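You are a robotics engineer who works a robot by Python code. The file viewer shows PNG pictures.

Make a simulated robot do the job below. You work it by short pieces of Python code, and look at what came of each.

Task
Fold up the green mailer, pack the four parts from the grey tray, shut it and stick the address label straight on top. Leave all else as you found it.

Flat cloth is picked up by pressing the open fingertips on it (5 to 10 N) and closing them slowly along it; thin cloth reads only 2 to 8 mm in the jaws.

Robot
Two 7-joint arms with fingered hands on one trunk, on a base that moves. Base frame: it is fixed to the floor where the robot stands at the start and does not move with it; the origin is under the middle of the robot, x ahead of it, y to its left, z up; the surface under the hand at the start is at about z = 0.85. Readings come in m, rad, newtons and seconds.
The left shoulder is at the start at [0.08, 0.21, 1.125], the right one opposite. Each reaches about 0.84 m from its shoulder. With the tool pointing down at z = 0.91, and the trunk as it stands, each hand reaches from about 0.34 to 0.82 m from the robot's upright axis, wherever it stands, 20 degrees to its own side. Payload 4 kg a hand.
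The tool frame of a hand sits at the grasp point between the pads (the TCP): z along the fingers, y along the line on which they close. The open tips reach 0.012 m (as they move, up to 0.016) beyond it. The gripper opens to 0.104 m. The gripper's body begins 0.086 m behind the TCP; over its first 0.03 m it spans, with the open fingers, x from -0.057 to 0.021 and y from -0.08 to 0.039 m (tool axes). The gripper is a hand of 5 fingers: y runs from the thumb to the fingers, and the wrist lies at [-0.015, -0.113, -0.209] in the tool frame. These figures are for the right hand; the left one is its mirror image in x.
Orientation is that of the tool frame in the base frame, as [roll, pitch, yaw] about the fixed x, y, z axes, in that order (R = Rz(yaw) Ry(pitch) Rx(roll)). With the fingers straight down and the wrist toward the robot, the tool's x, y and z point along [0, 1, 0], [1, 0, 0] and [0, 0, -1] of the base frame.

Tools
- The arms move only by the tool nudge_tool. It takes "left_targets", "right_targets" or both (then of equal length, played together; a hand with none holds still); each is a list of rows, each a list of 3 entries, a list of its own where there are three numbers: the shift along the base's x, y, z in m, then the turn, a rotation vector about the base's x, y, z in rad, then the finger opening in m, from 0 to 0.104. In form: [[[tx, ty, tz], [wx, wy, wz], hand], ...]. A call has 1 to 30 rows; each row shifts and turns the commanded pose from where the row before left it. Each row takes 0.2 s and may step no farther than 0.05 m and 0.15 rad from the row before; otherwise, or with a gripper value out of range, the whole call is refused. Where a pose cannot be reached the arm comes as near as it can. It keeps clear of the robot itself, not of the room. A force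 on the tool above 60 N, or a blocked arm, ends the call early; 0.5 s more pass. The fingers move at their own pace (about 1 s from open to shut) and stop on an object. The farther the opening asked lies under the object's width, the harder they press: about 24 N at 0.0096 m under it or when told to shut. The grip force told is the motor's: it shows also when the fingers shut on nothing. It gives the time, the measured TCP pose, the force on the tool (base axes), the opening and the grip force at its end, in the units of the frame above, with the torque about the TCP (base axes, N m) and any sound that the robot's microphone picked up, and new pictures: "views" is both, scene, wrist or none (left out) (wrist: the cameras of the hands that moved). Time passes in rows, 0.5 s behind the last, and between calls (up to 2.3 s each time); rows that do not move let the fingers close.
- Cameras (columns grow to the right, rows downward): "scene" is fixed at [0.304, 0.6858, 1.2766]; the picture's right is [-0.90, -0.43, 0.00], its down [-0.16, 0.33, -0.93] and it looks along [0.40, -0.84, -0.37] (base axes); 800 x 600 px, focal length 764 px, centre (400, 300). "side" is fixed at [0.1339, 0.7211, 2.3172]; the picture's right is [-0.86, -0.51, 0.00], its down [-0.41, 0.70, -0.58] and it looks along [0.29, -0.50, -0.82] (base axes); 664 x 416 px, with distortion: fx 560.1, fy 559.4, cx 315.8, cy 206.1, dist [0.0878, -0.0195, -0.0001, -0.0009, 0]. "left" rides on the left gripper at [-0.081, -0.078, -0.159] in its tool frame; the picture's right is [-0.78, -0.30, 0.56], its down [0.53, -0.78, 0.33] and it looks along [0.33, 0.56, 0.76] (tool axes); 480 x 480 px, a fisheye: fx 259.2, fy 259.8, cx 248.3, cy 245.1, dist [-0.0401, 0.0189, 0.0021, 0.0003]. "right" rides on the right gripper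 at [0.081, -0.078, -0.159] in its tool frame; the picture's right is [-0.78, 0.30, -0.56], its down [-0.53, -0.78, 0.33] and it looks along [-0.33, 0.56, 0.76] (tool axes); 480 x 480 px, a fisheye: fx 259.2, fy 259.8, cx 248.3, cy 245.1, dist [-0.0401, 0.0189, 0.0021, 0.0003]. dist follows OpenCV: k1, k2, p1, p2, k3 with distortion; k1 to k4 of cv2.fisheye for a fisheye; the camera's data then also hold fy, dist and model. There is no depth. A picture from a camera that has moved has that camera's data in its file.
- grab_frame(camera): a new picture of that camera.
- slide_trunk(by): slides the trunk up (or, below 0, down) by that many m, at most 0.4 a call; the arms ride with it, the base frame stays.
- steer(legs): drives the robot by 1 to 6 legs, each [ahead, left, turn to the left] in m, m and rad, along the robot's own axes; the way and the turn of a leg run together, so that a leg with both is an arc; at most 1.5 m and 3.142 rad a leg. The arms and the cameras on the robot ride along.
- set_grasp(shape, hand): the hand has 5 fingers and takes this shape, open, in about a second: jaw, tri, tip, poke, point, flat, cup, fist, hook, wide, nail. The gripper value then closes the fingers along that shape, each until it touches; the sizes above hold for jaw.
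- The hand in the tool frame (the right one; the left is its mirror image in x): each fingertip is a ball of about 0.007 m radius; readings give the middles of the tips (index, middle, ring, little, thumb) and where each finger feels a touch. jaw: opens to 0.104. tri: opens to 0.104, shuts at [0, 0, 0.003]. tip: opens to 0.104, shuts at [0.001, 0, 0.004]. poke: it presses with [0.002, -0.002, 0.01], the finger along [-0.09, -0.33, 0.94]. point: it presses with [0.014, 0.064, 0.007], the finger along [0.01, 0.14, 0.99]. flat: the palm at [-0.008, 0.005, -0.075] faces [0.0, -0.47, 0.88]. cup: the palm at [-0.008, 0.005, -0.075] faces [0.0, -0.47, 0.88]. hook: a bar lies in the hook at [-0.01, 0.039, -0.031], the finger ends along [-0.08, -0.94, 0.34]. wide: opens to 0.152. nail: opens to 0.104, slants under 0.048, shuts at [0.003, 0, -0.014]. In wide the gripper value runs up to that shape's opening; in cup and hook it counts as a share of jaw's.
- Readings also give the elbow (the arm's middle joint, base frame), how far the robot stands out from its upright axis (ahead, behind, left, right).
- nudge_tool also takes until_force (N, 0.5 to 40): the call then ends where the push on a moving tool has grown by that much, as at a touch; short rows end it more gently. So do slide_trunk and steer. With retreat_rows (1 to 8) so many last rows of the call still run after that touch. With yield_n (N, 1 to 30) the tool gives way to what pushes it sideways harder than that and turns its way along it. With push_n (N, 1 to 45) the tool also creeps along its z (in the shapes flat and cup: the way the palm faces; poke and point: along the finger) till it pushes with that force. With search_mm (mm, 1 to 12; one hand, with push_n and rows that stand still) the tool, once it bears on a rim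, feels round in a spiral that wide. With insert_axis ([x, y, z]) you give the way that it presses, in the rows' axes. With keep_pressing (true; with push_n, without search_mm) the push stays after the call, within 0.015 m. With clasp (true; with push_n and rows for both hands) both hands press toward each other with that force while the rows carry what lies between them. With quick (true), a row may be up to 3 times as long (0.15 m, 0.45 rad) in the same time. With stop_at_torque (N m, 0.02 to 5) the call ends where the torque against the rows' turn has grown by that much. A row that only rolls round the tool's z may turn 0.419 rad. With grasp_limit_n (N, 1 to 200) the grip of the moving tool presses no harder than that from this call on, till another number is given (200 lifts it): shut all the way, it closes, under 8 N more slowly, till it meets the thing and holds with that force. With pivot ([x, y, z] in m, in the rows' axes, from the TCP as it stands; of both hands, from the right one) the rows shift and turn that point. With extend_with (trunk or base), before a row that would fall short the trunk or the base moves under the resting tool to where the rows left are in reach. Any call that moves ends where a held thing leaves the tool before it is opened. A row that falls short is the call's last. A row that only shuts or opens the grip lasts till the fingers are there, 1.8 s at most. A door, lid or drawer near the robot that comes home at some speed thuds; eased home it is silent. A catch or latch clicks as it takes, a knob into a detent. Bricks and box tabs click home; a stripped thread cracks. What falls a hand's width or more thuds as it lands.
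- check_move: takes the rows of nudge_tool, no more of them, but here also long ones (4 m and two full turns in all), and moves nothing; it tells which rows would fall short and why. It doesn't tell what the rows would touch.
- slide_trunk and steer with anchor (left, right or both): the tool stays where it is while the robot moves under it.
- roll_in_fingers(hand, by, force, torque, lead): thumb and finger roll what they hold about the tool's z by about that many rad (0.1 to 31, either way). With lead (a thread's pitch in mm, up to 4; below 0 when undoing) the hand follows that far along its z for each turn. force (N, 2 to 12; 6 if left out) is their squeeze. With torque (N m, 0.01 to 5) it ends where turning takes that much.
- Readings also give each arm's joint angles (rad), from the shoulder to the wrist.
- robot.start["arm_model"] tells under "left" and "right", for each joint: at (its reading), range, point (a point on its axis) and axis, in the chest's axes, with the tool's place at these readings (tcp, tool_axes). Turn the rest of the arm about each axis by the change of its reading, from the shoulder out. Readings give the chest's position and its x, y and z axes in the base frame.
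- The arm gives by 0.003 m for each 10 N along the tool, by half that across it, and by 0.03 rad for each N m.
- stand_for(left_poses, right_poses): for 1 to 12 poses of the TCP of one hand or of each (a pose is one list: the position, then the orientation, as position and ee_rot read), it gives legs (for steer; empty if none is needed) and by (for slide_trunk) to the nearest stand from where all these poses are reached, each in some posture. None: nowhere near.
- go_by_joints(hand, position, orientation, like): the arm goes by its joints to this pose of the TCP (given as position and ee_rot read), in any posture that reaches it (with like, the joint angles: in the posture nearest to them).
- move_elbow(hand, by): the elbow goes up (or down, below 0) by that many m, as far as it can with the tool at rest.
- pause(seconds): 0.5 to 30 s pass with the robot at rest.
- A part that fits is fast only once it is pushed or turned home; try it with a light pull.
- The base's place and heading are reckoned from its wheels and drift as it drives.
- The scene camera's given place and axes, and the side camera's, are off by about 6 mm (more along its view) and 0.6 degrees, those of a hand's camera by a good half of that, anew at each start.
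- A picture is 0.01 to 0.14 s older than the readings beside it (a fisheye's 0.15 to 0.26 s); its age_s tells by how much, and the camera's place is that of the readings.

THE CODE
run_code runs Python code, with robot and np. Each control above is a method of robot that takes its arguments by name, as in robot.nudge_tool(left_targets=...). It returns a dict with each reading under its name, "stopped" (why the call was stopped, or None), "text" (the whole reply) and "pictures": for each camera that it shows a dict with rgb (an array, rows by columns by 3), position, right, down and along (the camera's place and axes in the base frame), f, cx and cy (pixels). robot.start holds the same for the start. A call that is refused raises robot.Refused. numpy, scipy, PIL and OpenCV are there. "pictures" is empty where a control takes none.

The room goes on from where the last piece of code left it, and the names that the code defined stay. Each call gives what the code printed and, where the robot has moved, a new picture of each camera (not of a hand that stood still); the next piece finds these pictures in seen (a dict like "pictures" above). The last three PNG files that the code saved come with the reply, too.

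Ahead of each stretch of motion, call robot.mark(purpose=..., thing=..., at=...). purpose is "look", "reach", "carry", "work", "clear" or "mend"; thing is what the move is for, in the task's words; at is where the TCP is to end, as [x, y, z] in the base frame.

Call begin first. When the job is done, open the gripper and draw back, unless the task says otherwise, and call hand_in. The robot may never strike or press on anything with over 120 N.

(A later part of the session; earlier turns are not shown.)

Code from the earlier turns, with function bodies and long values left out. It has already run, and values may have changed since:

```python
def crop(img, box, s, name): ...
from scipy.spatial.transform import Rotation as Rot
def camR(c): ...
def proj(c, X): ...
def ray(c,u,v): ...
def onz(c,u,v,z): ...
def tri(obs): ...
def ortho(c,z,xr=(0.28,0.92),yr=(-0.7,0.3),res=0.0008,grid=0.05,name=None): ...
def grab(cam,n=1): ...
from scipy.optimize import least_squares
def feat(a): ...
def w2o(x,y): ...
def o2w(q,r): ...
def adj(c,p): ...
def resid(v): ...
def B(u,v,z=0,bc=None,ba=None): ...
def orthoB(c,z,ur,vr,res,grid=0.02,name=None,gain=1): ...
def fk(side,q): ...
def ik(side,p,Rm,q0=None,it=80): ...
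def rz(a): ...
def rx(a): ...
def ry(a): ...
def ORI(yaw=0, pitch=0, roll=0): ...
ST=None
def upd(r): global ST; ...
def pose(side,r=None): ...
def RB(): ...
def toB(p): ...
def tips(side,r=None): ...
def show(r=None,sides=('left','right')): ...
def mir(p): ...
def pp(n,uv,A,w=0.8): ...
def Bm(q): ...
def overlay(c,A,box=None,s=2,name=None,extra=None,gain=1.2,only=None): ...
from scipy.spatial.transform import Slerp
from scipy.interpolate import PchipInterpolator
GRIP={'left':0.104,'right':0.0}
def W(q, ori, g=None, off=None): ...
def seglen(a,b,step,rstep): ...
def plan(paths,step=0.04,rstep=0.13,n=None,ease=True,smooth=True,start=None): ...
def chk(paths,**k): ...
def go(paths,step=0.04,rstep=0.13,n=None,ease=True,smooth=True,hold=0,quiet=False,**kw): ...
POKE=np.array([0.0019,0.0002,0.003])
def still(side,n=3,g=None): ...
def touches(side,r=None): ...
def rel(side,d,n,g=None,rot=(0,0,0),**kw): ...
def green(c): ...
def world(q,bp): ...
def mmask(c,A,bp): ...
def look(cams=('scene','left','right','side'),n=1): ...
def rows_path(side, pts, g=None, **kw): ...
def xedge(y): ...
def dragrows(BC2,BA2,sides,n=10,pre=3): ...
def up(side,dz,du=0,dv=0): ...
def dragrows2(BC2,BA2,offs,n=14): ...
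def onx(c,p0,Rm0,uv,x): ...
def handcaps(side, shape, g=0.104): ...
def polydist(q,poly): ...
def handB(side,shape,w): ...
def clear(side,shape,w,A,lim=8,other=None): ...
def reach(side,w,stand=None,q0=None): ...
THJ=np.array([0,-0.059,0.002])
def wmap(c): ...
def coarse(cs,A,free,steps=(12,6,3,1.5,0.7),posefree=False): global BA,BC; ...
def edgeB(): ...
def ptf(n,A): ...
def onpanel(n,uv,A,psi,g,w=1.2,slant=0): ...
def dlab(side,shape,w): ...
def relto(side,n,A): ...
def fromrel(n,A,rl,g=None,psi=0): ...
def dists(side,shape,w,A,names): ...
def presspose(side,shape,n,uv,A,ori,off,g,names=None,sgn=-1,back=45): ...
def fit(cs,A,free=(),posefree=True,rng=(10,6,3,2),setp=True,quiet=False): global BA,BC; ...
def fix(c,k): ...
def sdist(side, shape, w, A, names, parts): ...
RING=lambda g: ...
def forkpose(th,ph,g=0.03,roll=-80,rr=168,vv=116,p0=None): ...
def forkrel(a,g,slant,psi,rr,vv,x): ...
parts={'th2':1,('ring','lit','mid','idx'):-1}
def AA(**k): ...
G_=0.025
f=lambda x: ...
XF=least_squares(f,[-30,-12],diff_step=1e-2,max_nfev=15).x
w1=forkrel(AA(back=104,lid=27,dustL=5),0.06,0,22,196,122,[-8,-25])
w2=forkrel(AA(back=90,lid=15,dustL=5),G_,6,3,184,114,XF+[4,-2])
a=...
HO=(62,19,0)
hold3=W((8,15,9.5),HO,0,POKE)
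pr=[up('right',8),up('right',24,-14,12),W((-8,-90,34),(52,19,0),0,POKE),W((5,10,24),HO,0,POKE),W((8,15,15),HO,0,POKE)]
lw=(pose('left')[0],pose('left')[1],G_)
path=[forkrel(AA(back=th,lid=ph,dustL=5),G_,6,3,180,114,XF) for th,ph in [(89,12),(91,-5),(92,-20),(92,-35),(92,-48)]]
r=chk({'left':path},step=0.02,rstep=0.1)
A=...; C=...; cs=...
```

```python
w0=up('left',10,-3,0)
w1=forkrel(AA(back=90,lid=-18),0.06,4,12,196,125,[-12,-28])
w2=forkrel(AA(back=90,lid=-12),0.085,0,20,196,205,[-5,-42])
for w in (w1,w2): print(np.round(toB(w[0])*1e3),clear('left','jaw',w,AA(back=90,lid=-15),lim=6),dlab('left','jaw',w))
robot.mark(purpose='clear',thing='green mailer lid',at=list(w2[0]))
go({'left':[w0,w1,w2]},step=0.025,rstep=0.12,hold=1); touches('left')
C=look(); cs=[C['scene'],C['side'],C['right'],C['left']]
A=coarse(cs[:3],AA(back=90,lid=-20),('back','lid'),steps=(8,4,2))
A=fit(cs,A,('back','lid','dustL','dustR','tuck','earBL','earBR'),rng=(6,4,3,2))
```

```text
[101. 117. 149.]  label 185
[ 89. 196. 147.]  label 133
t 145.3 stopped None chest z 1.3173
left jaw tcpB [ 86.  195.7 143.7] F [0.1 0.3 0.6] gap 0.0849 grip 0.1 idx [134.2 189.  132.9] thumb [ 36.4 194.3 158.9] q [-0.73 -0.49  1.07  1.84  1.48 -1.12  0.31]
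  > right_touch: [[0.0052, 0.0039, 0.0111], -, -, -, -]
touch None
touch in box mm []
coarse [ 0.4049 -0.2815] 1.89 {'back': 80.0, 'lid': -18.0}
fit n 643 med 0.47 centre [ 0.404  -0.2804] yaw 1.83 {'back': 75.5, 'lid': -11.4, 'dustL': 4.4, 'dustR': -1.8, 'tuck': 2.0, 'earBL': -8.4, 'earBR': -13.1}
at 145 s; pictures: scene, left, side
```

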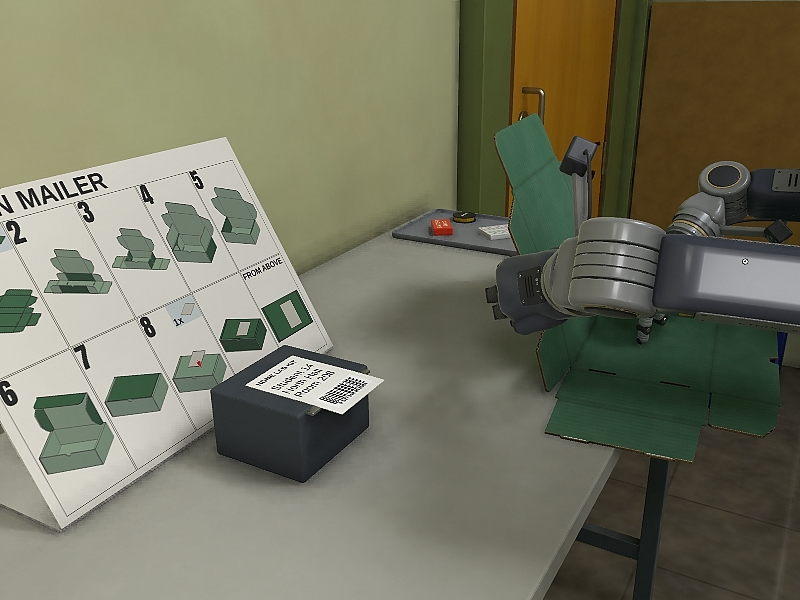

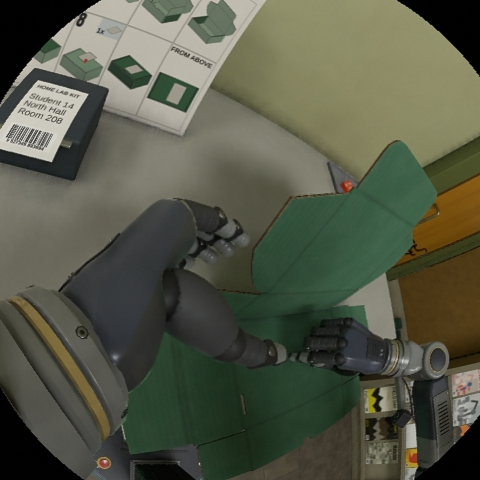

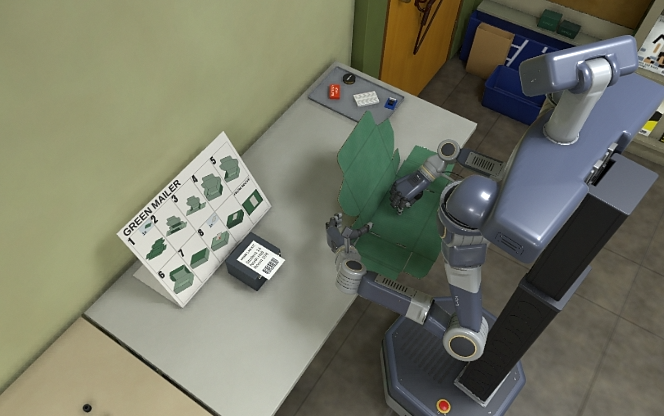

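```python
A=fit([C['scene'],C['side'],C['left']],AA(back=77,lid=-13),('back','lid'),rng=(4,3,2))
for ho,q in [((90,19,0),(22,-50,9.5)),((80,15,0),(24,-50,9.5)),((75,19,0),(28,-50,9.5))]:
    h=W(q,ho,0,POKE); print(ho,reach('right',h),clear('right','poke',h,AA(front=142,back=85),lim=12))
hold4=W((24,-50,9.5),(85,17,0),0,POKE)
def tipon(n,uv,a,ori,off,g,r=8.5): return W(pp(n,[uv],a,-r)[0],ori,g,off)
fpath=[]
for th,ori,rad in [(-6,(-35,48,0),66),(20,(-35,45,0),64),(45,(-35,40,0),62),(70,(-35,32,0),62),(95,(-35,25,0),62),(120,(-35,22,0),62),(141,(-35,22,0),62)]:
    a=AA(front=max(th,0)); w=tipon('front',(-79-rad,80),AA(front=th),ori,THJ,0.104); fpath.append(w)
    print(th,np.round(toB(w[0]+w[1]@THJ)*1e3),reach('left',w),clear('left','jaw',w,a,lim=6,other=('right','poke',hold4)))
```

```text
fit n 526 med 0.47 centre [ 0.4041 -0.2795] yaw 1.89 {'back': 75.7, 'lid': -11.4}
(90, 19, 0) e0.000 q[ 0.3  0.3 -0.3  1.3  1.  -1.7 -1.8] floor:idx1 -0; table:idx1 2; lid:palm 6; back:lit0 8; lid:lit0 8; back:lit1 9; back:lit2 9; back:palm 12;
(80, 15, 0) e0.000 q[ 0.3  0.2 -0.3  1.4  1.  -1.6 -1.6] floor:idx1 -0; table:idx1 2; back:lit0 4; lid:lit0 5; back:lit1 5; lid:palm 6; back:lit2 8; lid:lit1 10; back:palm 12;
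(75, 19, 0) e0.000 q[ 0.3  0.1 -0.3  1.4  1.  -1.6 -1.6] floor:idx1 -0; back:lit0 0; back:lit1 2; table:idx1 2; lid:lit0 2; lid:palm 5; back:lit2 6; lid:lit1 7; back:palm 11;
-6 [-144.   80.  -15.] e0.000 q[-1.4 -0.5 -0.3  1.5 -1.8 -1.4  2.1] front:th1 -9; front:th2 -6;
20 [-142.   80.   14.] e0.000 q[-1.4 -0.6 -0.3  1.7 -1.7 -1.3  2. ] front:th2 -8; front:th1 -5;
45 [-129.   80.   38.] e0.000 q[-1.3 -0.6 -0.3  1.9 -1.6 -1.1  1.8] front:th1 -6; front:th2 -6;
70 [-109.   80.   56.] e0.000 q[-0.9 -0.7 -0.3  2.  -1.4 -0.8  1.5] front:th1 -2; front:th2 -2;
95 [-83.  80.  63.] e0.000 q[-0.2 -0.8 -0.5  2.1 -0.8 -0.4  0.5] front:th2 1; front:th1 3;
120 [-56.  80.  59.] e0.000 q[-0.3 -0.6 -0.3  2.1 -0.6 -0.5  0.5] front:th2 1;
141 [-37.  80.  47.] e0.000 q[-0.3 -0.6 -0.3  2.  -0.5 -0.5  0.4] front:th2 1;
at 145 s; pictures: none, as the robot has not moved
```

```python
HO=(88,18,0); hold4=W((20,-50,9.5),HO,0,POKE)
def thumbpose(n,uv,a,ori,g=0.104,names=None,off=THJ,shape='jaw',side='left',back=40):
    return presspose(side,shape,n,uv,a,ori,off,g,names or [n],back=back)
fpath=[]
for th,ori,rad in [(0,(-38,60,0),62),(20,(-38,55,0),62),(45,(-37,46,0),61),(70,(-36,35,0),60),(95,(-35,26,0),60),(120,(-35,22,0),60),(143,(-35,22,0),60)]:
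    a=AA(front=th); w,s,b=thumbpose('front',(-79-rad,78),a,ori); fpath.append(w)
    print(th,round(s),b[2:],np.round(toB(w[0]+w[1]@THJ)*1e3),clear('left','jaw',w,a,lim=5,other=('right','poke',hold4)))
t0_=toB(fpath[0][0]+fpath[0][1]@THJ)*1e3
app=[W((-60,215,120),(-20,15,-45),0.104,THJ),W((-170,130,55),(-36,48,-8),0.104,THJ),W((-178,88,-8),(-38,60,0),0.104,THJ),W((-165,82,t0_[2]-5),(-38,60,0),0.104,THJ),W(t0_+[0,0,-4],(-38,60,0),0.104,THJ)]
for w in app: print(clear('left','jaw',w,A,lim=12))
chk({'left':app+fpath},step=0.045)
```

```text
0 39 ('th1', array([-163.,   93.,   -7.])) [-141.   78.  -38.] front:th1 0; front:th0 1;
20 27 ('th1', array([-161.,   87.,   -9.])) [-146.   78.   -3.] front:th1 0; front:th2 4;
45 20 ('th1', array([-159.,   83.,   -9.])) [-136.   78.   30.] front:th1 0; front:th2 3;
70 14 ('th1', array([-160.,   81.,   -9.])) [-112.   78.   53.] front:th1 0; front:th2 2;
95 9 ('th2', array([-138.,   79.,   -8.])) [-82.  78.  61.] front:th2 -0; front:th1 2;
120 9 ('th2', array([-138.,   79.,   -8.])) [-56.  78.  57.] front:th2 0;
143 9 ('th2', array([-138.,   79.,   -8.])) [-36.  78.  44.] front:th2 0; other:idx1/ring0 36;




front:th0 1; front:th1 3;
25 rows: left hand would fall short: row 21, 22, 23, 24 (row 21: joint 2, 6 at its end (1 is at the shoulder); short by 0.013 m and 0.07 rad; another posture of the arm reaches the last pose; with extend_with the robot looks for a place from which the rows are in reach)
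left fingertips at the last pose, as now bent (base frame): [[0.447, -0.264, 0.933], [0.457, -0.249, 0.933], [0.465, -0.236, 0.937], [0.468, -0.22, 0.95], [0.373, -0.208, 0.896]]
at 145 s; pictures: scene, side
```

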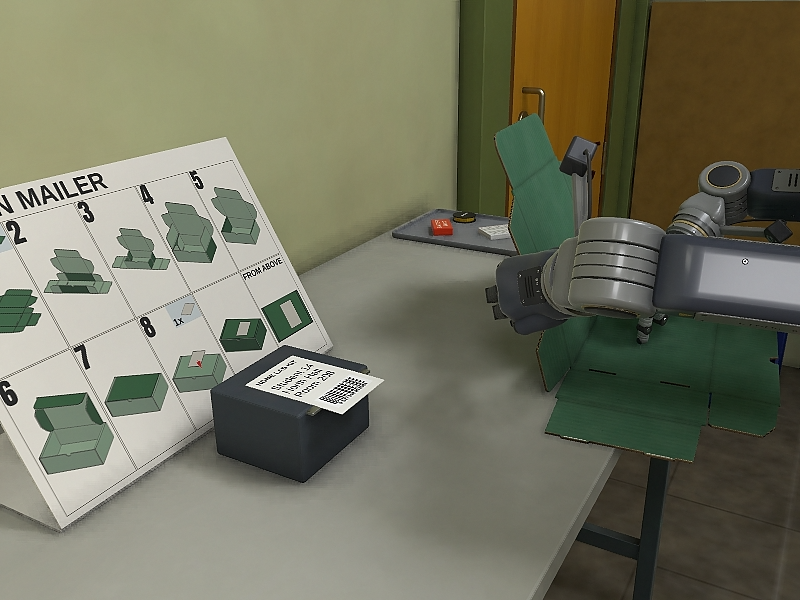

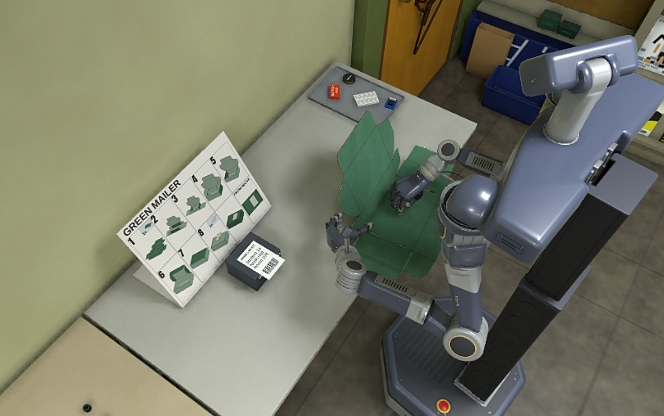

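```python
def frontplan(yaw,p0,vv):
    fp=[]
    for th,pt,rad in [(0,p0,66),(20,p0-4,65),(45,p0-12,63),(70,30,61),(95,22,60),(120,18,60),(143,18,60)]:
        a=AA(front=th); w,s,b=thumbpose('front',(-79-rad,vv),a,(yaw,pt,0)); fp.append(w)
        if th in(0,45,143): print('  ',th,round(s),b[2:],np.round(toB(w[0]+w[1]@THJ)*1e3),clear('left','jaw',w,a,lim=5,other=('right','poke',hold4)))
    t0_=toB(fp[0][0]+fp[0][1]@THJ)*1e3
    ap=[W((-50,215,115),(-25,12,-42),0.104,THJ),W((-165,125,55),(yaw+3,p0-10,-8),0.104,THJ),W((-178,vv+12,-5),(yaw,p0,0),0.104,THJ),W((-168,vv+4,t0_[2]-4),(yaw,p0,0),0.104,THJ),W(t0_+[0,0,-4],(yaw,p0,0),0.104,THJ)]
    return ap,fp
for yaw,p0,vv in [(-50,52,70),(-58,52,65)]:
    ap,fp=frontplan(yaw,p0,vv); print([clear('left','jaw',w,A,lim=6) for w in ap]); r=chk({'left':ap+fp},step=0.045)
```

```text
0 40 ('th1', array([-160.,   85.,   -5.])) [-145.   70.  -39.] front:th1 -3; front:th0 -3;
   45 22 ('th1', array([-160.,   75.,   -9.])) [-139.   70.   30.] front:th1 0; front:th2 3;
   143 9 ('th2', array([-138.,   71.,   -8.])) [-36.  70.  44.] front:th2 0; other:idx1/mid0 6;
['', '', '', '', 'front:th0 -3; front:th1 -1;']
24 rows: left hand would fall short: row 22 (row 22: the arm would meet the robot's body; short by 0.008 m and 0.035 rad; another posture of the arm reaches the last pose; with extend_with the robot looks for a place from which the rows are in reach)
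left fingertips at the last pose, as now bent (base frame): [[0.431, -0.292, 0.926], [0.443, -0.281, 0.926], [0.455, -0.27, 0.93], [0.462, -0.256, 0.944], [0.371, -0.217, 0.896]]
   0 40 ('th0', array([-163.,   88.,    5.])) [-145.   65.  -39.] front:th0 -5; front:th1 -5;
   45 23 ('th1', array([-159.,   71.,   -9.])) [-139.   65.   30.] front:th1 0; front:th2 3;
   143 9 ('th2', array([-138.,   66.,   -8.])) [-36.  65.  44.] other:idx1/idx0 -2; front:th2 0;
['', '', '', '', 'front:th0 -6; front:th1 -4;']
24 rows: every row is in reach
left fingertips at the last pose, as now bent (base frame): [[0.419, -0.305, 0.926], [0.433, -0.296, 0.926], [0.446, -0.287, 0.93], [0.456, -0.274, 0.944], [0.371, -0.223, 0.896]]
at 145 s; pictures: scene, side
```

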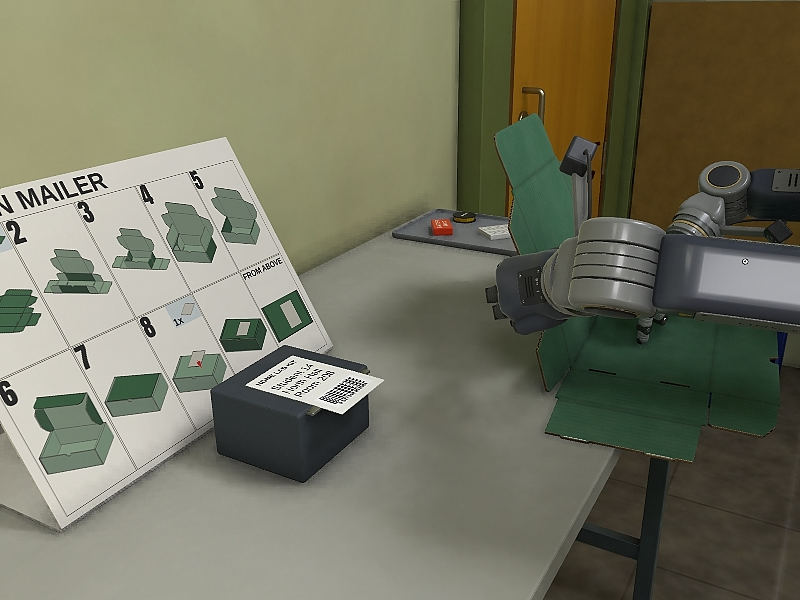

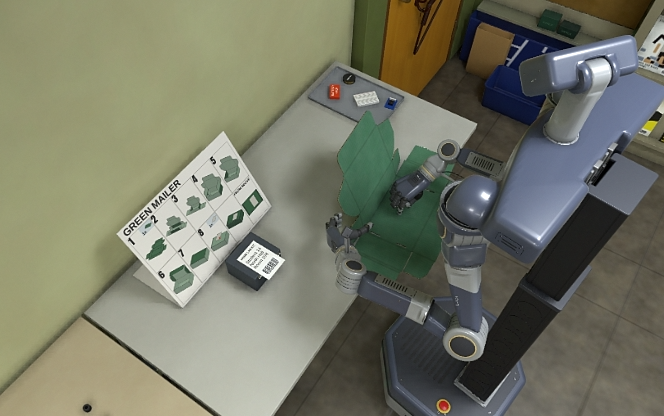

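```python
def frontplan():
    fp=[]
    for th,yw,pt,rad,vv in [(0,-56,58,68,62),(20,-56,53,66,66),(45,-56,44,63,74),(70,-56,32,61,84),(95,-55,24,60,93),(120,-52,20,60,98),(143,-50,20,60,100)]:
        a=AA(front=th); w,s,b=thumbpose('front',(-79-rad,vv),a,(yw,pt,0),back=55); fp.append(w)
        print('  ',th,round(s),b[2:],np.round(toB(w[0]+w[1]@THJ)*1e3),clear('left','jaw',w,a,lim=5,other=('right','poke',hold4)))
    t0_=toB(fp[0][0]+fp[0][1]@THJ)*1e3
    ap=[W((-50,215,115),(-25,12,-42),0.104,THJ),W((-165,125,50),(-52,46,-8),0.104,THJ),W((-176,76,-10),(-56,58,0),0.104,THJ),W((-164,66,t0_[2]-3),(-56,58,0),0.104,THJ),W(t0_+[0,0,-4],(-56,58,0),0.104,THJ)]
    return ap,fp
ap,fp=frontplan(); print([clear('left','jaw',w,A,lim=6) for w in ap]); r=chk({'left':ap+fp},step=0.045)
pr=[up('right',14),W((16,-40,24),HO,0,POKE),W((20,-50,15),HO,0,POKE)]
if r['text'].startswith('every'):
    robot.mark(purpose='reach',thing='green mailer front wall',at=list(ap[-1][0]))
    rel('right',(0,0,7),2)
    go({'left':ap[:2],'right':pr[1:]},step=0.04)
    upd(robot.nudge_tool(right_targets=[[[0,0,-0.002],[0,0,0],0]]*2+[[[0,0,0],[0,0,0],0]]*3,push_n=16,keep_pressing=True,insert_axis=[0,0,-1]))
    C=look(); cs=[C['scene'],C['side'],C['right'],C['left']]
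    A=fit(cs,A,('back','lid','front','earBL','earBR'),rng=(10,6,4,3,2)); show()
```

```text
0 47 ('th0', array([-168.,   88.,   -5.])) [-147.   62.  -46.] front:th0 0; front:th1 4;
   20 29 ('th1', array([-161.,   78.,   -8.])) [-151.   66.   -3.] front:th1 0; front:th2 5;
   45 22 ('th1', array([-159.,   81.,  -10.])) [-139.   74.   30.] front:th1 0; front:th2 3;
   70 15 ('th1', array([-161.,   87.,   -9.])) [-114.   84.   53.] front:th1 0; front:th2 3;
   95 9 ('th2', array([-139.,   94.,   -8.])) [-82.  93.  61.] front:th2 -0; front:th1 1;
   120 9 ('th2', array([-138.,   99.,   -8.])) [-56.  98.  57.] front:th2 0;
   143 9 ('th2', array([-138.,  101.,   -8.])) [-36. 100.  44.] front:th2 -0; other:idx1/mid0 35;
['', '', '', '', 'front:th0 2; front:th1 6;']
25 rows: every row is in reach
left fingertips at the last pose, as now bent (base frame): [[0.429, -0.262, 0.929], [0.442, -0.25, 0.929], [0.453, -0.239, 0.933], [0.46, -0.225, 0.947], [0.371, -0.187, 0.896]]
t 146.2 stopped None chest z 1.3178
right poke tcpB [ 8.7 12.1 12.5] F [0.1 1.3 1.1] gap 0.0001 grip 0.1 idx [ 8.8 16.2  9.1] thumb [-4.   1.  50.1] q [-0.24 -0.14  0.08  1.64  0.97 -1.19 -1.39]
  > right_touch: [[0.0036, 0.0054, 0.0111], -, -, -, -]
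touch [[0.0036, 0.0054, 0.0111], None, None, None, None]
touch in box mm [array([ 9.7, 21.5,  3.7])]
t 150.4 stopped None chest z 1.3191
left jaw tcpB [-142.    95.1   93.5] F [-0.1 -0.1  0.5] gap 0.1014 grip 0.1 idx [-120.5   57.2  134.5] thumb [-166.1  126.4   49.7] q [ 0.18 -1.1   0.06  1.9   1.95 -1.11 -2.29]
right poke tcpB [ 22.  -52.9  17.7] F [-0.5  0.   0.7] gap 0.0001 grip 0.1 idx [ 20.2 -51.9  14.9] thumb [ 15.5 -68.2  55.4] q [-0.1   0.22  0.18  1.32  0.9  -1.79 -1.77]
fit n 82 med 0.79 centre [ 0.4056 -0.3013] yaw 2.45 {'back': 79.0, 'lid': -11.7, 'front': 0.8, 'earBL': -8.4, 'earBR': 4.4}
t 151.9 stopped None chest z 1.3186
left jaw tcpB [-142.8  120.7   94.4] F [ 0.7 -0.1 -0.8] gap 0.1014 grip 0.1 idx [-121.5   82.6  135.4] thumb [-166.6  152.1   50.6] q [ 0.18 -1.1   0.06  1.9   1.95 -1.11 -2.29]
right poke tcpB [ 21.6 -30.7  11.7] F [-2.2 -0.1 16.3] gap 0.0001 grip 0.1 idx [ 20.1 -28.1   9. ] thumb [ 15.  -46.2  49.3] q [-0.09  0.22  0.18  1.29  0.9  -1.78 -1.79]
  > left_mean force: [0.01, 0.0, 0.05]
  > right_mean force: [-1.24, -1.84, 18.25]
  > right_touch: [[0.0052, 0.0042, 0.0112], -, -, -, -]
at 152 s; pictures: scene, right, left, side
```

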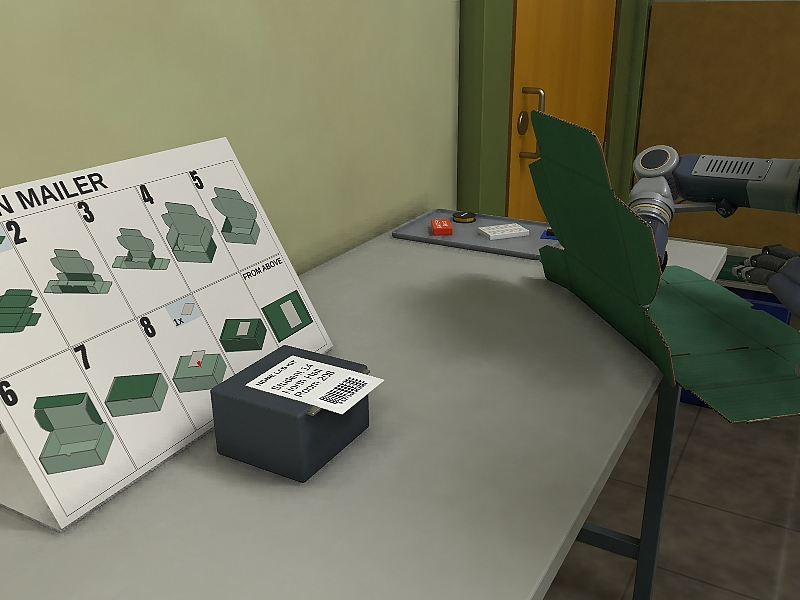

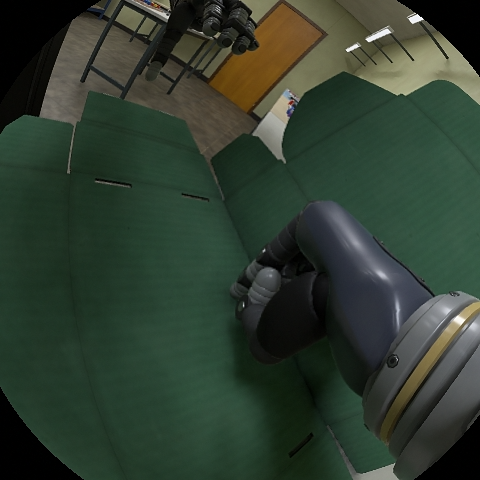

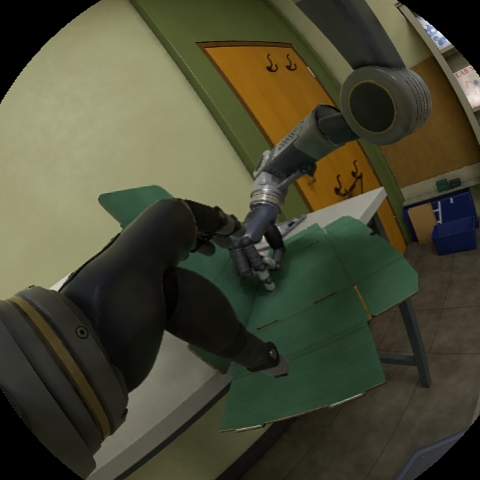

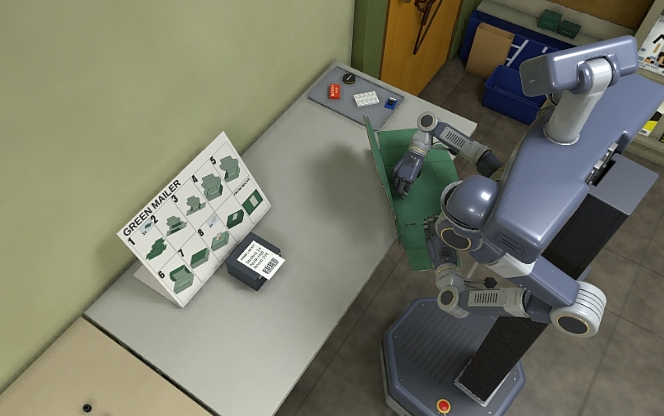

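```python
A=dict(back=76,lid=-11,dustL=4,earBL=-8,earBR=-11)
cs=[C['scene'],C['side'],C['right'],C['left']]
Wm=[wmap(c) for c in cs]; best=None
for yaw in range(25,56,6):
    for x in (0.37,0.385,0.40,0.415):
        for y in (-0.33,-0.31,-0.29,-0.27):
            bp=np.array([x,y,np.radians(yaw)]); v=sum(float((mmask(c,A,bp)*w).sum()) for c,w in zip(cs[:2],Wm[:2]))
            if best is None or v>best[0]: best=(v,bp)
BC,BA=best[1][:2],best[1][2]
A=coarse(cs[:3],A,('back','lid'),steps=(8,4,2),posefree=True)
A=fit(cs,A,('back','lid','front','earBL','earBR','dustL','dustR','sideL','sideR'),rng=(8,6,4,3,2)); show(); print(edgeB())
overlay(C['side'],A,(330,100,520,300),4.5,'a.png'); overlay(C['left'],A,(80,150,450,450),2.4,'b.png',gain=1.6)
```

```text
coarse [ 0.402 -0.366] 37.0 {'back': 68.0, 'lid': 5.0}
fit n 710 med 0.5 centre [ 0.4043 -0.3652] yaw 37.3 {'back': 78.5, 'lid': -9.4, 'front': 0.7, 'earBL': -9.8, 'earBR': -12.5, 'dustL': 1.2, 'dustR': -1.2, 'sideL': 0.3, 'sideR': -0.4}
t 151.9 stopped None chest z 1.3186
left jaw tcpB [ -8.4 230.7  94.4] F [ 0.5 -0.5 -0.8] gap 0.1014 grip 0.1 idx [-12.7 187.3 135.4] thumb [-10.  270.1  50.6] q [ 0.18 -1.1   0.06  1.9   1.95 -1.11 -2.29]
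right poke tcpB [40.  12.5 11.7] F [-1.9  1.2 16.3] gap 0.0001 grip 0.1 idx [40.2 15.5  9. ] thumb [25.7  3.6 49.3] q [-0.09  0.22  0.18  1.29  0.9  -1.78 -1.79]
  > left_mean force: [0.01, 0.0, 0.05]
  > right_mean force: [-1.24, -1.84, 18.25]
  > right_touch: [[0.0052, 0.0042, 0.0112], -, -, -, -]
(array([-45.6443,   0.    ,   0.    ]), array([0.6576, 0.7533, 0.    ]))
at 152 s; pictures: a.png, b.png
```

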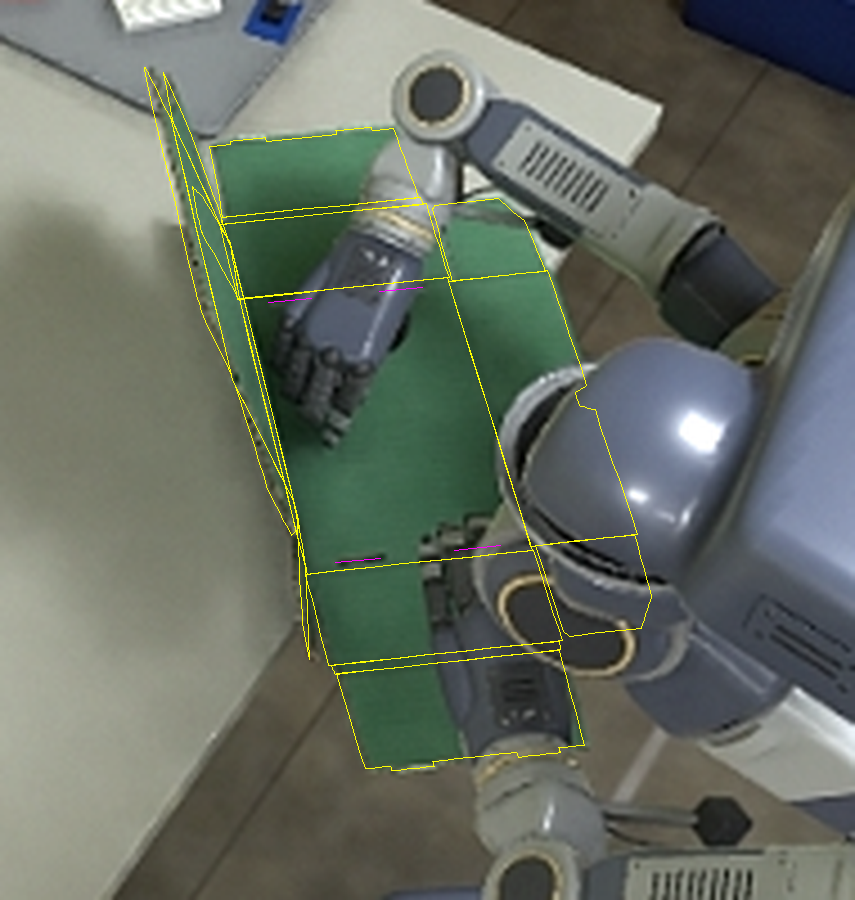

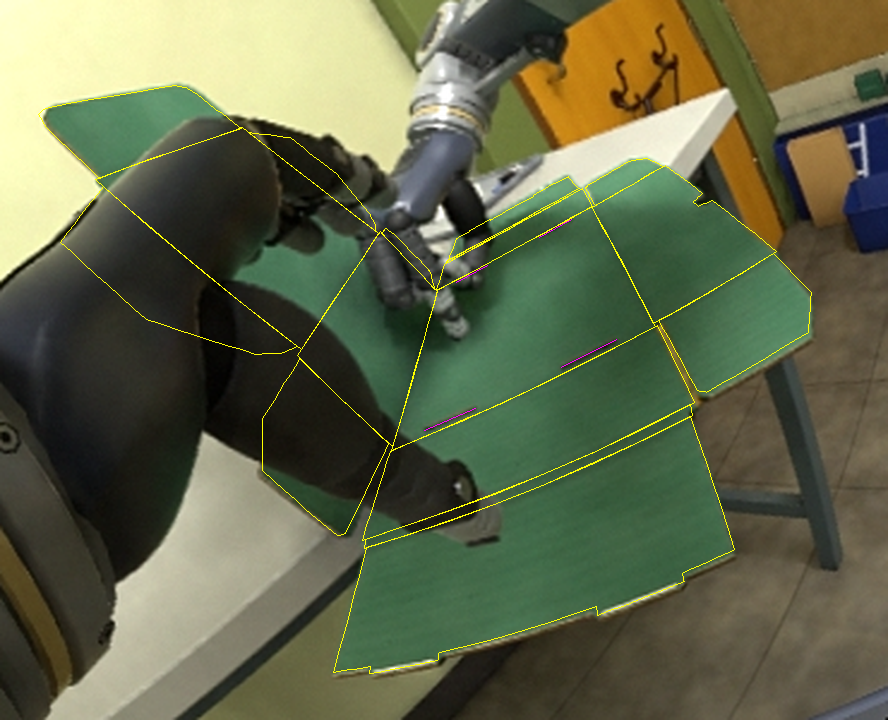

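```python
def sweep(side,shape,path,A,other=None,lim=6,ignore=(),start=None,n=40):
    rows=plan({side:path},n=n,start=None if start is None else {side:start})[side+'_targets']; p,Rm=pose(side) if start is None else start[:2]; worst={}
    for i,r in enumerate(rows):
        p=p+np.array(r[0]); Rm=Rot.from_rotvec(r[1]).as_matrix()@Rm
        for it in clear(side,shape,(p,Rm,r[2]),A,lim,other).split(';'):
            if it.strip():
                k,v=it.split(); 
                if k.split(':')[0] in ignore: continue
                if k not in worst or float(v)<worst[k][0]: worst[k]=(float(v),round((i+1)/len(rows),2))
    print('sweep',side,sorted(worst.items(),key=lambda t:t[1][0])[:8])
def cur(side): return (pose(side)[0],pose(side)[1],GRIP[side])
def Wat(bc,ba,*a,**k):
    global BC,BA
    o=(BC,BA); BC,BA=bc,ba; w=W(*a,**k); BC,BA=o; return w
BC2=np.array([xedge(-0.30)+0.040,-0.30]); BA2=np.radians(-3.8)
for yw,pt in [(-70,20),(-95,20),(-120,20)]:
    ap=[W((-70,262,45),(yw,pt+8,0),0.104,THJ),W((-92,258,12),(yw,pt,0),0.104,THJ),W((-90,256,-10),(yw,pt,0),0.104,THJ)]
    pu=[Wat(BC+(BC2-BC)*t,BA+(BA2-BA)*t,(-83,255,-10),(yw+t*41,pt,0),0.104,THJ) for t in (0,0.33,0.66,1)]
    sweep('left','jaw',ap,A,('right','poke',cur('right'))); rows=plan({'left':ap+pu}); print(yw,robot.check_move(**rows)['text'].split('\n')[0])
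```

```text
sweep left []
-70 left hand would fall short: row 3, 4, 5 (row 3: joint 2, 7 at its end (1 is at the shoulder); short by 0.008 m and 0.087 rad; another posture of the arm reaches the last pose; with extend_with the robot looks for a place from which the rows are in reach)
sweep left []
-95 every row is in reach
sweep left []
-120 every row is in reach
at 152 s; pictures: scene, side
```

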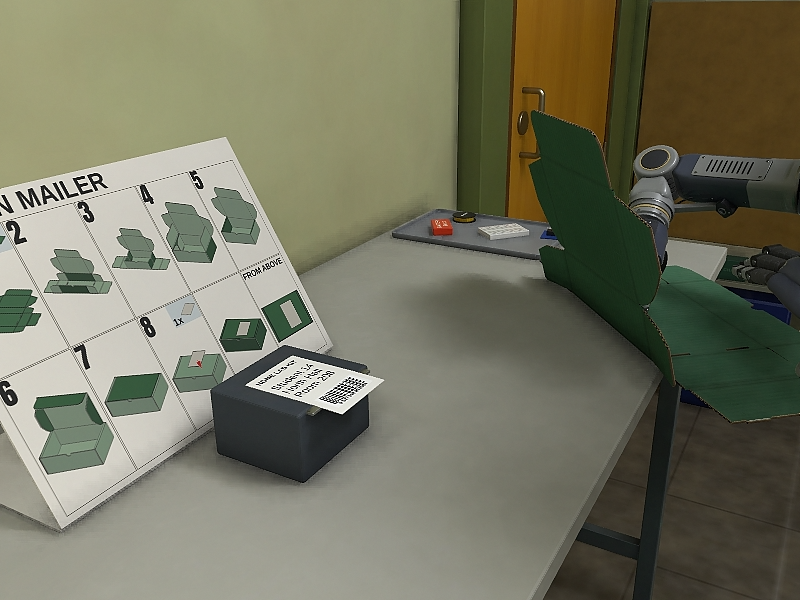

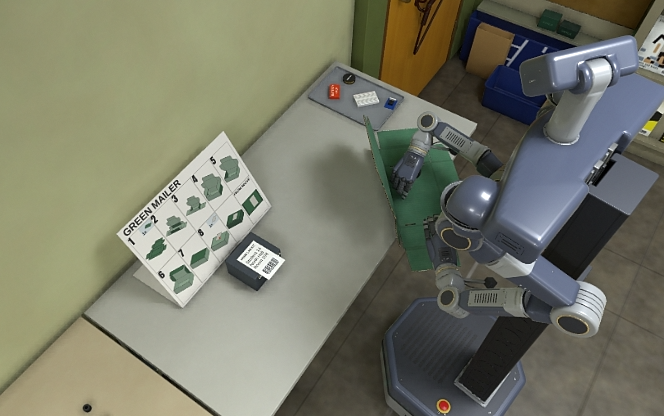

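```python
yw,pt=-95,20
ap=[W((-70,262,45),(yw,pt+8,0),0.104,THJ),W((-92,258,12),(yw,pt,0),0.104,THJ),W((-86,256,-10),(yw,pt,0),0.104,THJ)]
robot.mark(purpose='mend',thing='green mailer (turn it back square)',at=list(Wat(BC2,BA2,(-83,255,-10),(yw+41,pt,0),0.104,THJ)[0]))
go({'left':ap},step=0.03)
upd(robot.nudge_tool(**still('right',5),push_n=5,insert_axis=[0,0,-1])); show(sides=['right'])
qr=toB(pose('right')[0])*1e3; Rr0=RB().T@pose('right')[1]
ts=(0.1,0.25,0.5,0.75,1)
pl=[Wat(BC+(BC2-BC)*t**1.3,BA+(BA2-BA)*t,(-82.5,255,-10),(yw+t*41,pt,0),0.104,THJ) for t in ts]
pr=[Wat(BC+(BC2-BC)*t**1.3,BA+(BA2-BA)*t,qr,Rr0,0) for t in ts]
def timed(paths,ts,n):
    # both hands through their waypoints at the same fractions of time
    out={}; wv=np.minimum(1,np.minimum(np.arange(n)+1,n-np.arange(n))/2.5); tau=np.clip(np.r_[0,np.cumsum(wv)]/wv.sum(),0,1); t=np.r_[0,ts]
    for s,w in paths.items():
        L=[cur(s)]+list(w); pos=PchipInterpolator(t,np.array([x[0] for x in L]))(tau); rr=Slerp(t,Rot.from_matrix([x[1] for x in L]))(tau); g=np.interp(tau,t,[x[2] for x in L])
        out[s+'_targets']=[[list(map(float,pos[i+1]-pos[i])),list(map(float,(rr[i+1]*rr[i].inv()).as_rotvec())),float(g[i+1])] for i in range(n)]
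    return out
rows=timed({'left':pl,'right':pr},ts,16); txt=robot.check_move(**rows)['text'].split('\n')[0]; print(txt)
if txt.startswith('every'):
    upd(robot.nudge_tool(**rows)); BC,BA=BC2,BA2
    C=look(); cs=[C['scene'],C['side'],C['right'],C['left']]
    A=coarse(cs[:3],A,('back',),steps=(8,4,2),posefree=True)
    A=fit(cs,A,('back','lid','front','earBL','earBR'),rng=(8,6,4,3,2)); show(); print(edgeB())
```

```text
t 154.5 stopped None chest z 1.3188
left jaw tcpB [-90.4 198.1  12.2] F [0.8 0.7 0.6] gap 0.1014 grip 0.0 idx [-101.2  141.9   29.8] thumb [-85.3 252.3 -10.2] q [-0.39 -0.88 -0.47  1.88  2.06  0.12 -2.41]
  > right_touch: [[0.0046, 0.0027, 0.0115], -, -, -, -]
t 155.9 stopped None chest z 1.3178
right poke tcpB [40.7 14.  11.4] F [0.4 1.8 4.4] gap 0.0001 grip 0.0 idx [31.5  8.1 10.6] thumb [26.6  5.2 49.1] q [-0.09  0.22  0.18  1.3   0.9  -1.78 -1.78]
  > left_mean force: [0.26, -0.28, 0.1]
  > right_mean force: [-0.52, 1.61, 6.87]
  > right_touch: [[0.007, -0.0079, 0.0073], -, -, -, -]
every row is in reach
coarse [ 0.4282 -0.304 ] 0.21 {'back': 70.5}
fit n 744 med 0.61 centre [ 0.4287 -0.3035] yaw -0.03 {'back': 70.0, 'lid': -9.4, 'front': -0.8, 'earBL': -9.1, 'earBR': -10.5}
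t 160.3 stopped None chest z 1.3182
left jaw tcpB [-52.5 216.5  10.4] F [ 1.4  0.7 -0.6] gap 0.0964 grip 0.0 idx [-26.8 165.3  27.6] thumb [-82.2 263.7 -10.9] q [-1.12 -1.05  0.45  1.87  2.34 -0.19 -1.98]
right poke tcpB [26.1 14.6 11.8] F [ 0.3 -1.   4.6] gap 0.0001 grip 0.0 idx [26.2 18.6 10. ] thumb [11.3  6.8 49.5] q [-0.23 -0.12  0.08  1.63  0.89 -1.   -1.21]
  > right_touch: [[0.0052, 0.0043, 0.0112], -, -, -, -]
(array([-54.7905,   0.    ,   0.    ]), array([0.066 , 0.9978, 0.    ]))
at 162 s; pictures: scene, right, left, side
```

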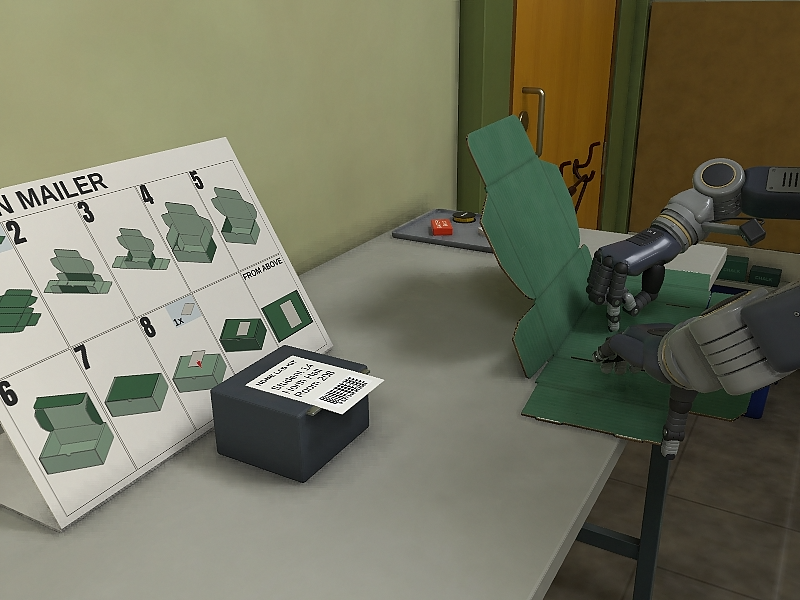

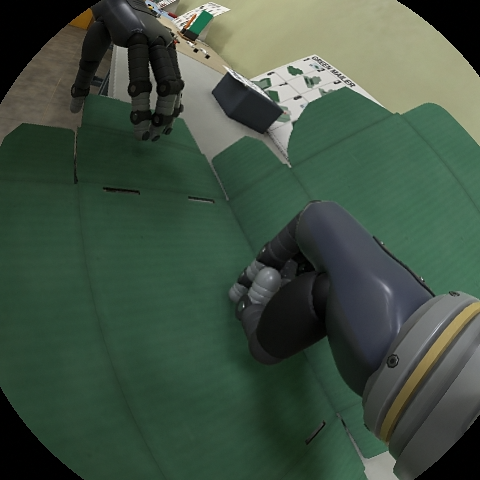

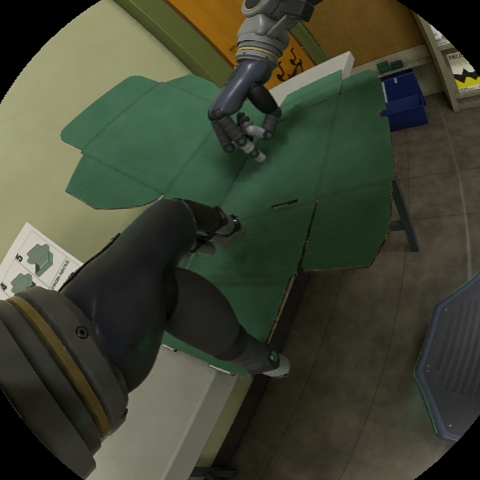

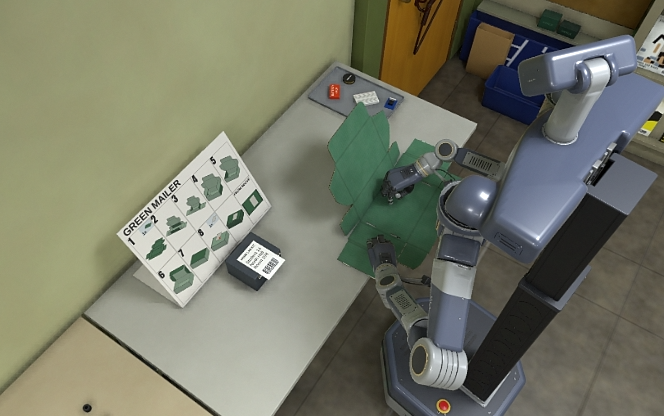

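```python
hold4=W((22,-50,9.5),HO,0,POKE)
ap,fp=frontplan(); t0_=toB(fp[0][0]+fp[0][1]@THJ)*1e3
ap=[W((-125,245,-8),(-56,30,0),0.104,THJ),W((-178,170,-5),(-56,48,0),0.104,THJ),W((-178,90,-22),(-56,58,0),0.104,THJ),W((-162,66,t0_[2]-3),(-56,58,0),0.104,THJ),W(t0_+[0,0,-4],(-56,58,0),0.104,THJ)]
pr=[up('right',13),W((20,-40,24),HO,0,POKE),W((22,-50,15),HO,0,POKE)]
sweep('left','jaw',ap,A,('right','poke',hold4),lim=8); sweep('right','poke',pr,A,lim=8)
rows=plan({'left':ap+fp},step=0.045); print(robot.check_move(**rows)['text'].split('\n')[0])
```

```text
0 47 ('th0', array([-168.,   88.,   -5.])) [-147.   62.  -46.] front:th0 0; front:th1 4;
   20 29 ('th1', array([-161.,   78.,   -8.])) [-151.   66.   -3.] front:th1 0; front:th2 5;
   45 22 ('th1', array([-159.,   81.,  -10.])) [-139.   74.   30.] front:th1 0; front:th2 3;
   70 15 ('th1', array([-161.,   87.,   -9.])) [-114.   84.   53.] front:th1 0; front:th2 3;
   95 9 ('th2', array([-139.,   94.,   -8.])) [-82.  93.  61.] front:th2 -0; front:th1 1;
   120 9 ('th2', array([-138.,   99.,   -8.])) [-56.  98.  57.] front:th2 0;
   143 9 ('th2', array([-138.,  101.,   -8.])) [-36. 100.  44.] front:th2 -0; other:idx1/mid0 35;
sweep left [('innerL:th2', (2.0, 0.03)), ('innerL:th1', (2.0, 0.03)), ('front:th0', (2.0, 1.0)), ('front:th1', (5.0, 1.0))]
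sweep right [('floor:idx1', (2.0, 0.03)), ('table:idx1', (4.0, 0.03))]
every row is in reach
at 164 s; pictures: scene, side
```

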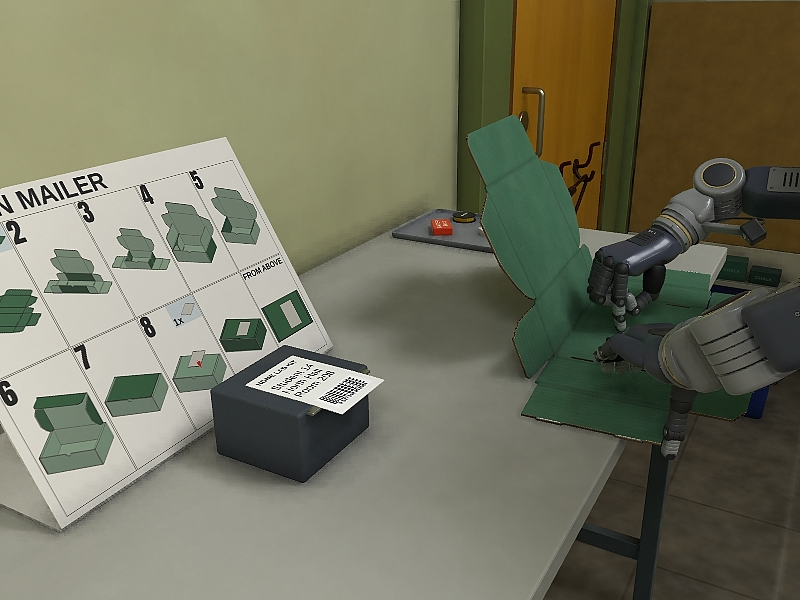

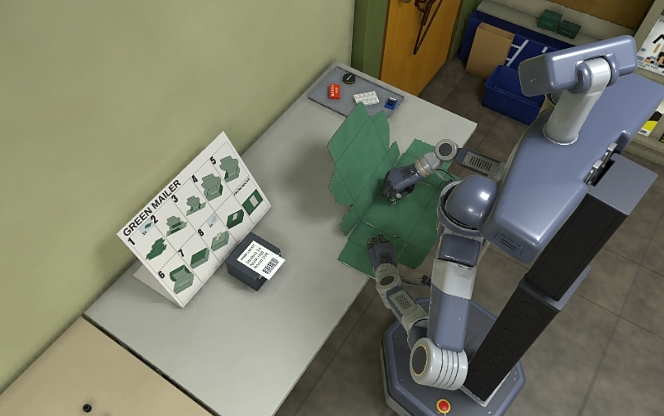

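```python
def press(side,n=16,pre=2):
    g=GRIP[side]; upd(robot.nudge_tool(**{side+'_targets':[[[0,0,-0.002],[0,0,0],g]]*pre+[[[0,0,0],[0,0,0],g]]*3},push_n=n,keep_pressing=True,insert_axis=[0,0,-1]))
def refit(free,rng=(8,6,4,3,2),cams=('scene','side','right','left'),co=None):
    global C,A
    C=look(); cs=[C[k] for k in cams]
    if co: A=coarse(cs,A,co,steps=(12,6,3))
    A=fit(cs,A,free,rng=rng); return A
robot.mark(purpose='reach',thing='green mailer front wall',at=list(ap[-1][0]))
go({'left':ap[:4],'right':pr},step=0.035,quiet=True); press('right')
refit(('back','lid','front')); show()
```

```text
fit n 782 med 0.52 centre [ 0.4286 -0.3037] yaw 0.1 {'back': 69.8, 'lid': -9.0, 'front': -0.4}
t 169.4 stopped None chest z 1.3195
left jaw tcpB [-145.7   43.7    4.1] F [ 0.7 -0.2 -0.1] gap 0.0964 grip 0.0 idx [-131.3   11.6   52.6] thumb [-162.6   69.7  -46.9] q [ 0.14 -0.7  -0.19  1.3   2.28 -1.15 -2.79]
right poke tcpB [ 25.1 -52.6  11.5] F [-1.9 -0.7 15.8] gap 0.0001 grip 0.1 idx [ 22.5 -50.8   8.5] thumb [ 18.3 -67.8  49.2] q [-0.03  0.31  0.18  1.19  0.87 -1.78 -1.82]
  > left_mean force: [0.07, 0.13, -0.09]
  > right_mean force: [-1.59, -0.99, 17.05]
  > right_touch: [[0.0046, 0.0043, 0.0098], -, -, -, -]
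at 171 s; pictures: scene, right, left, side
```

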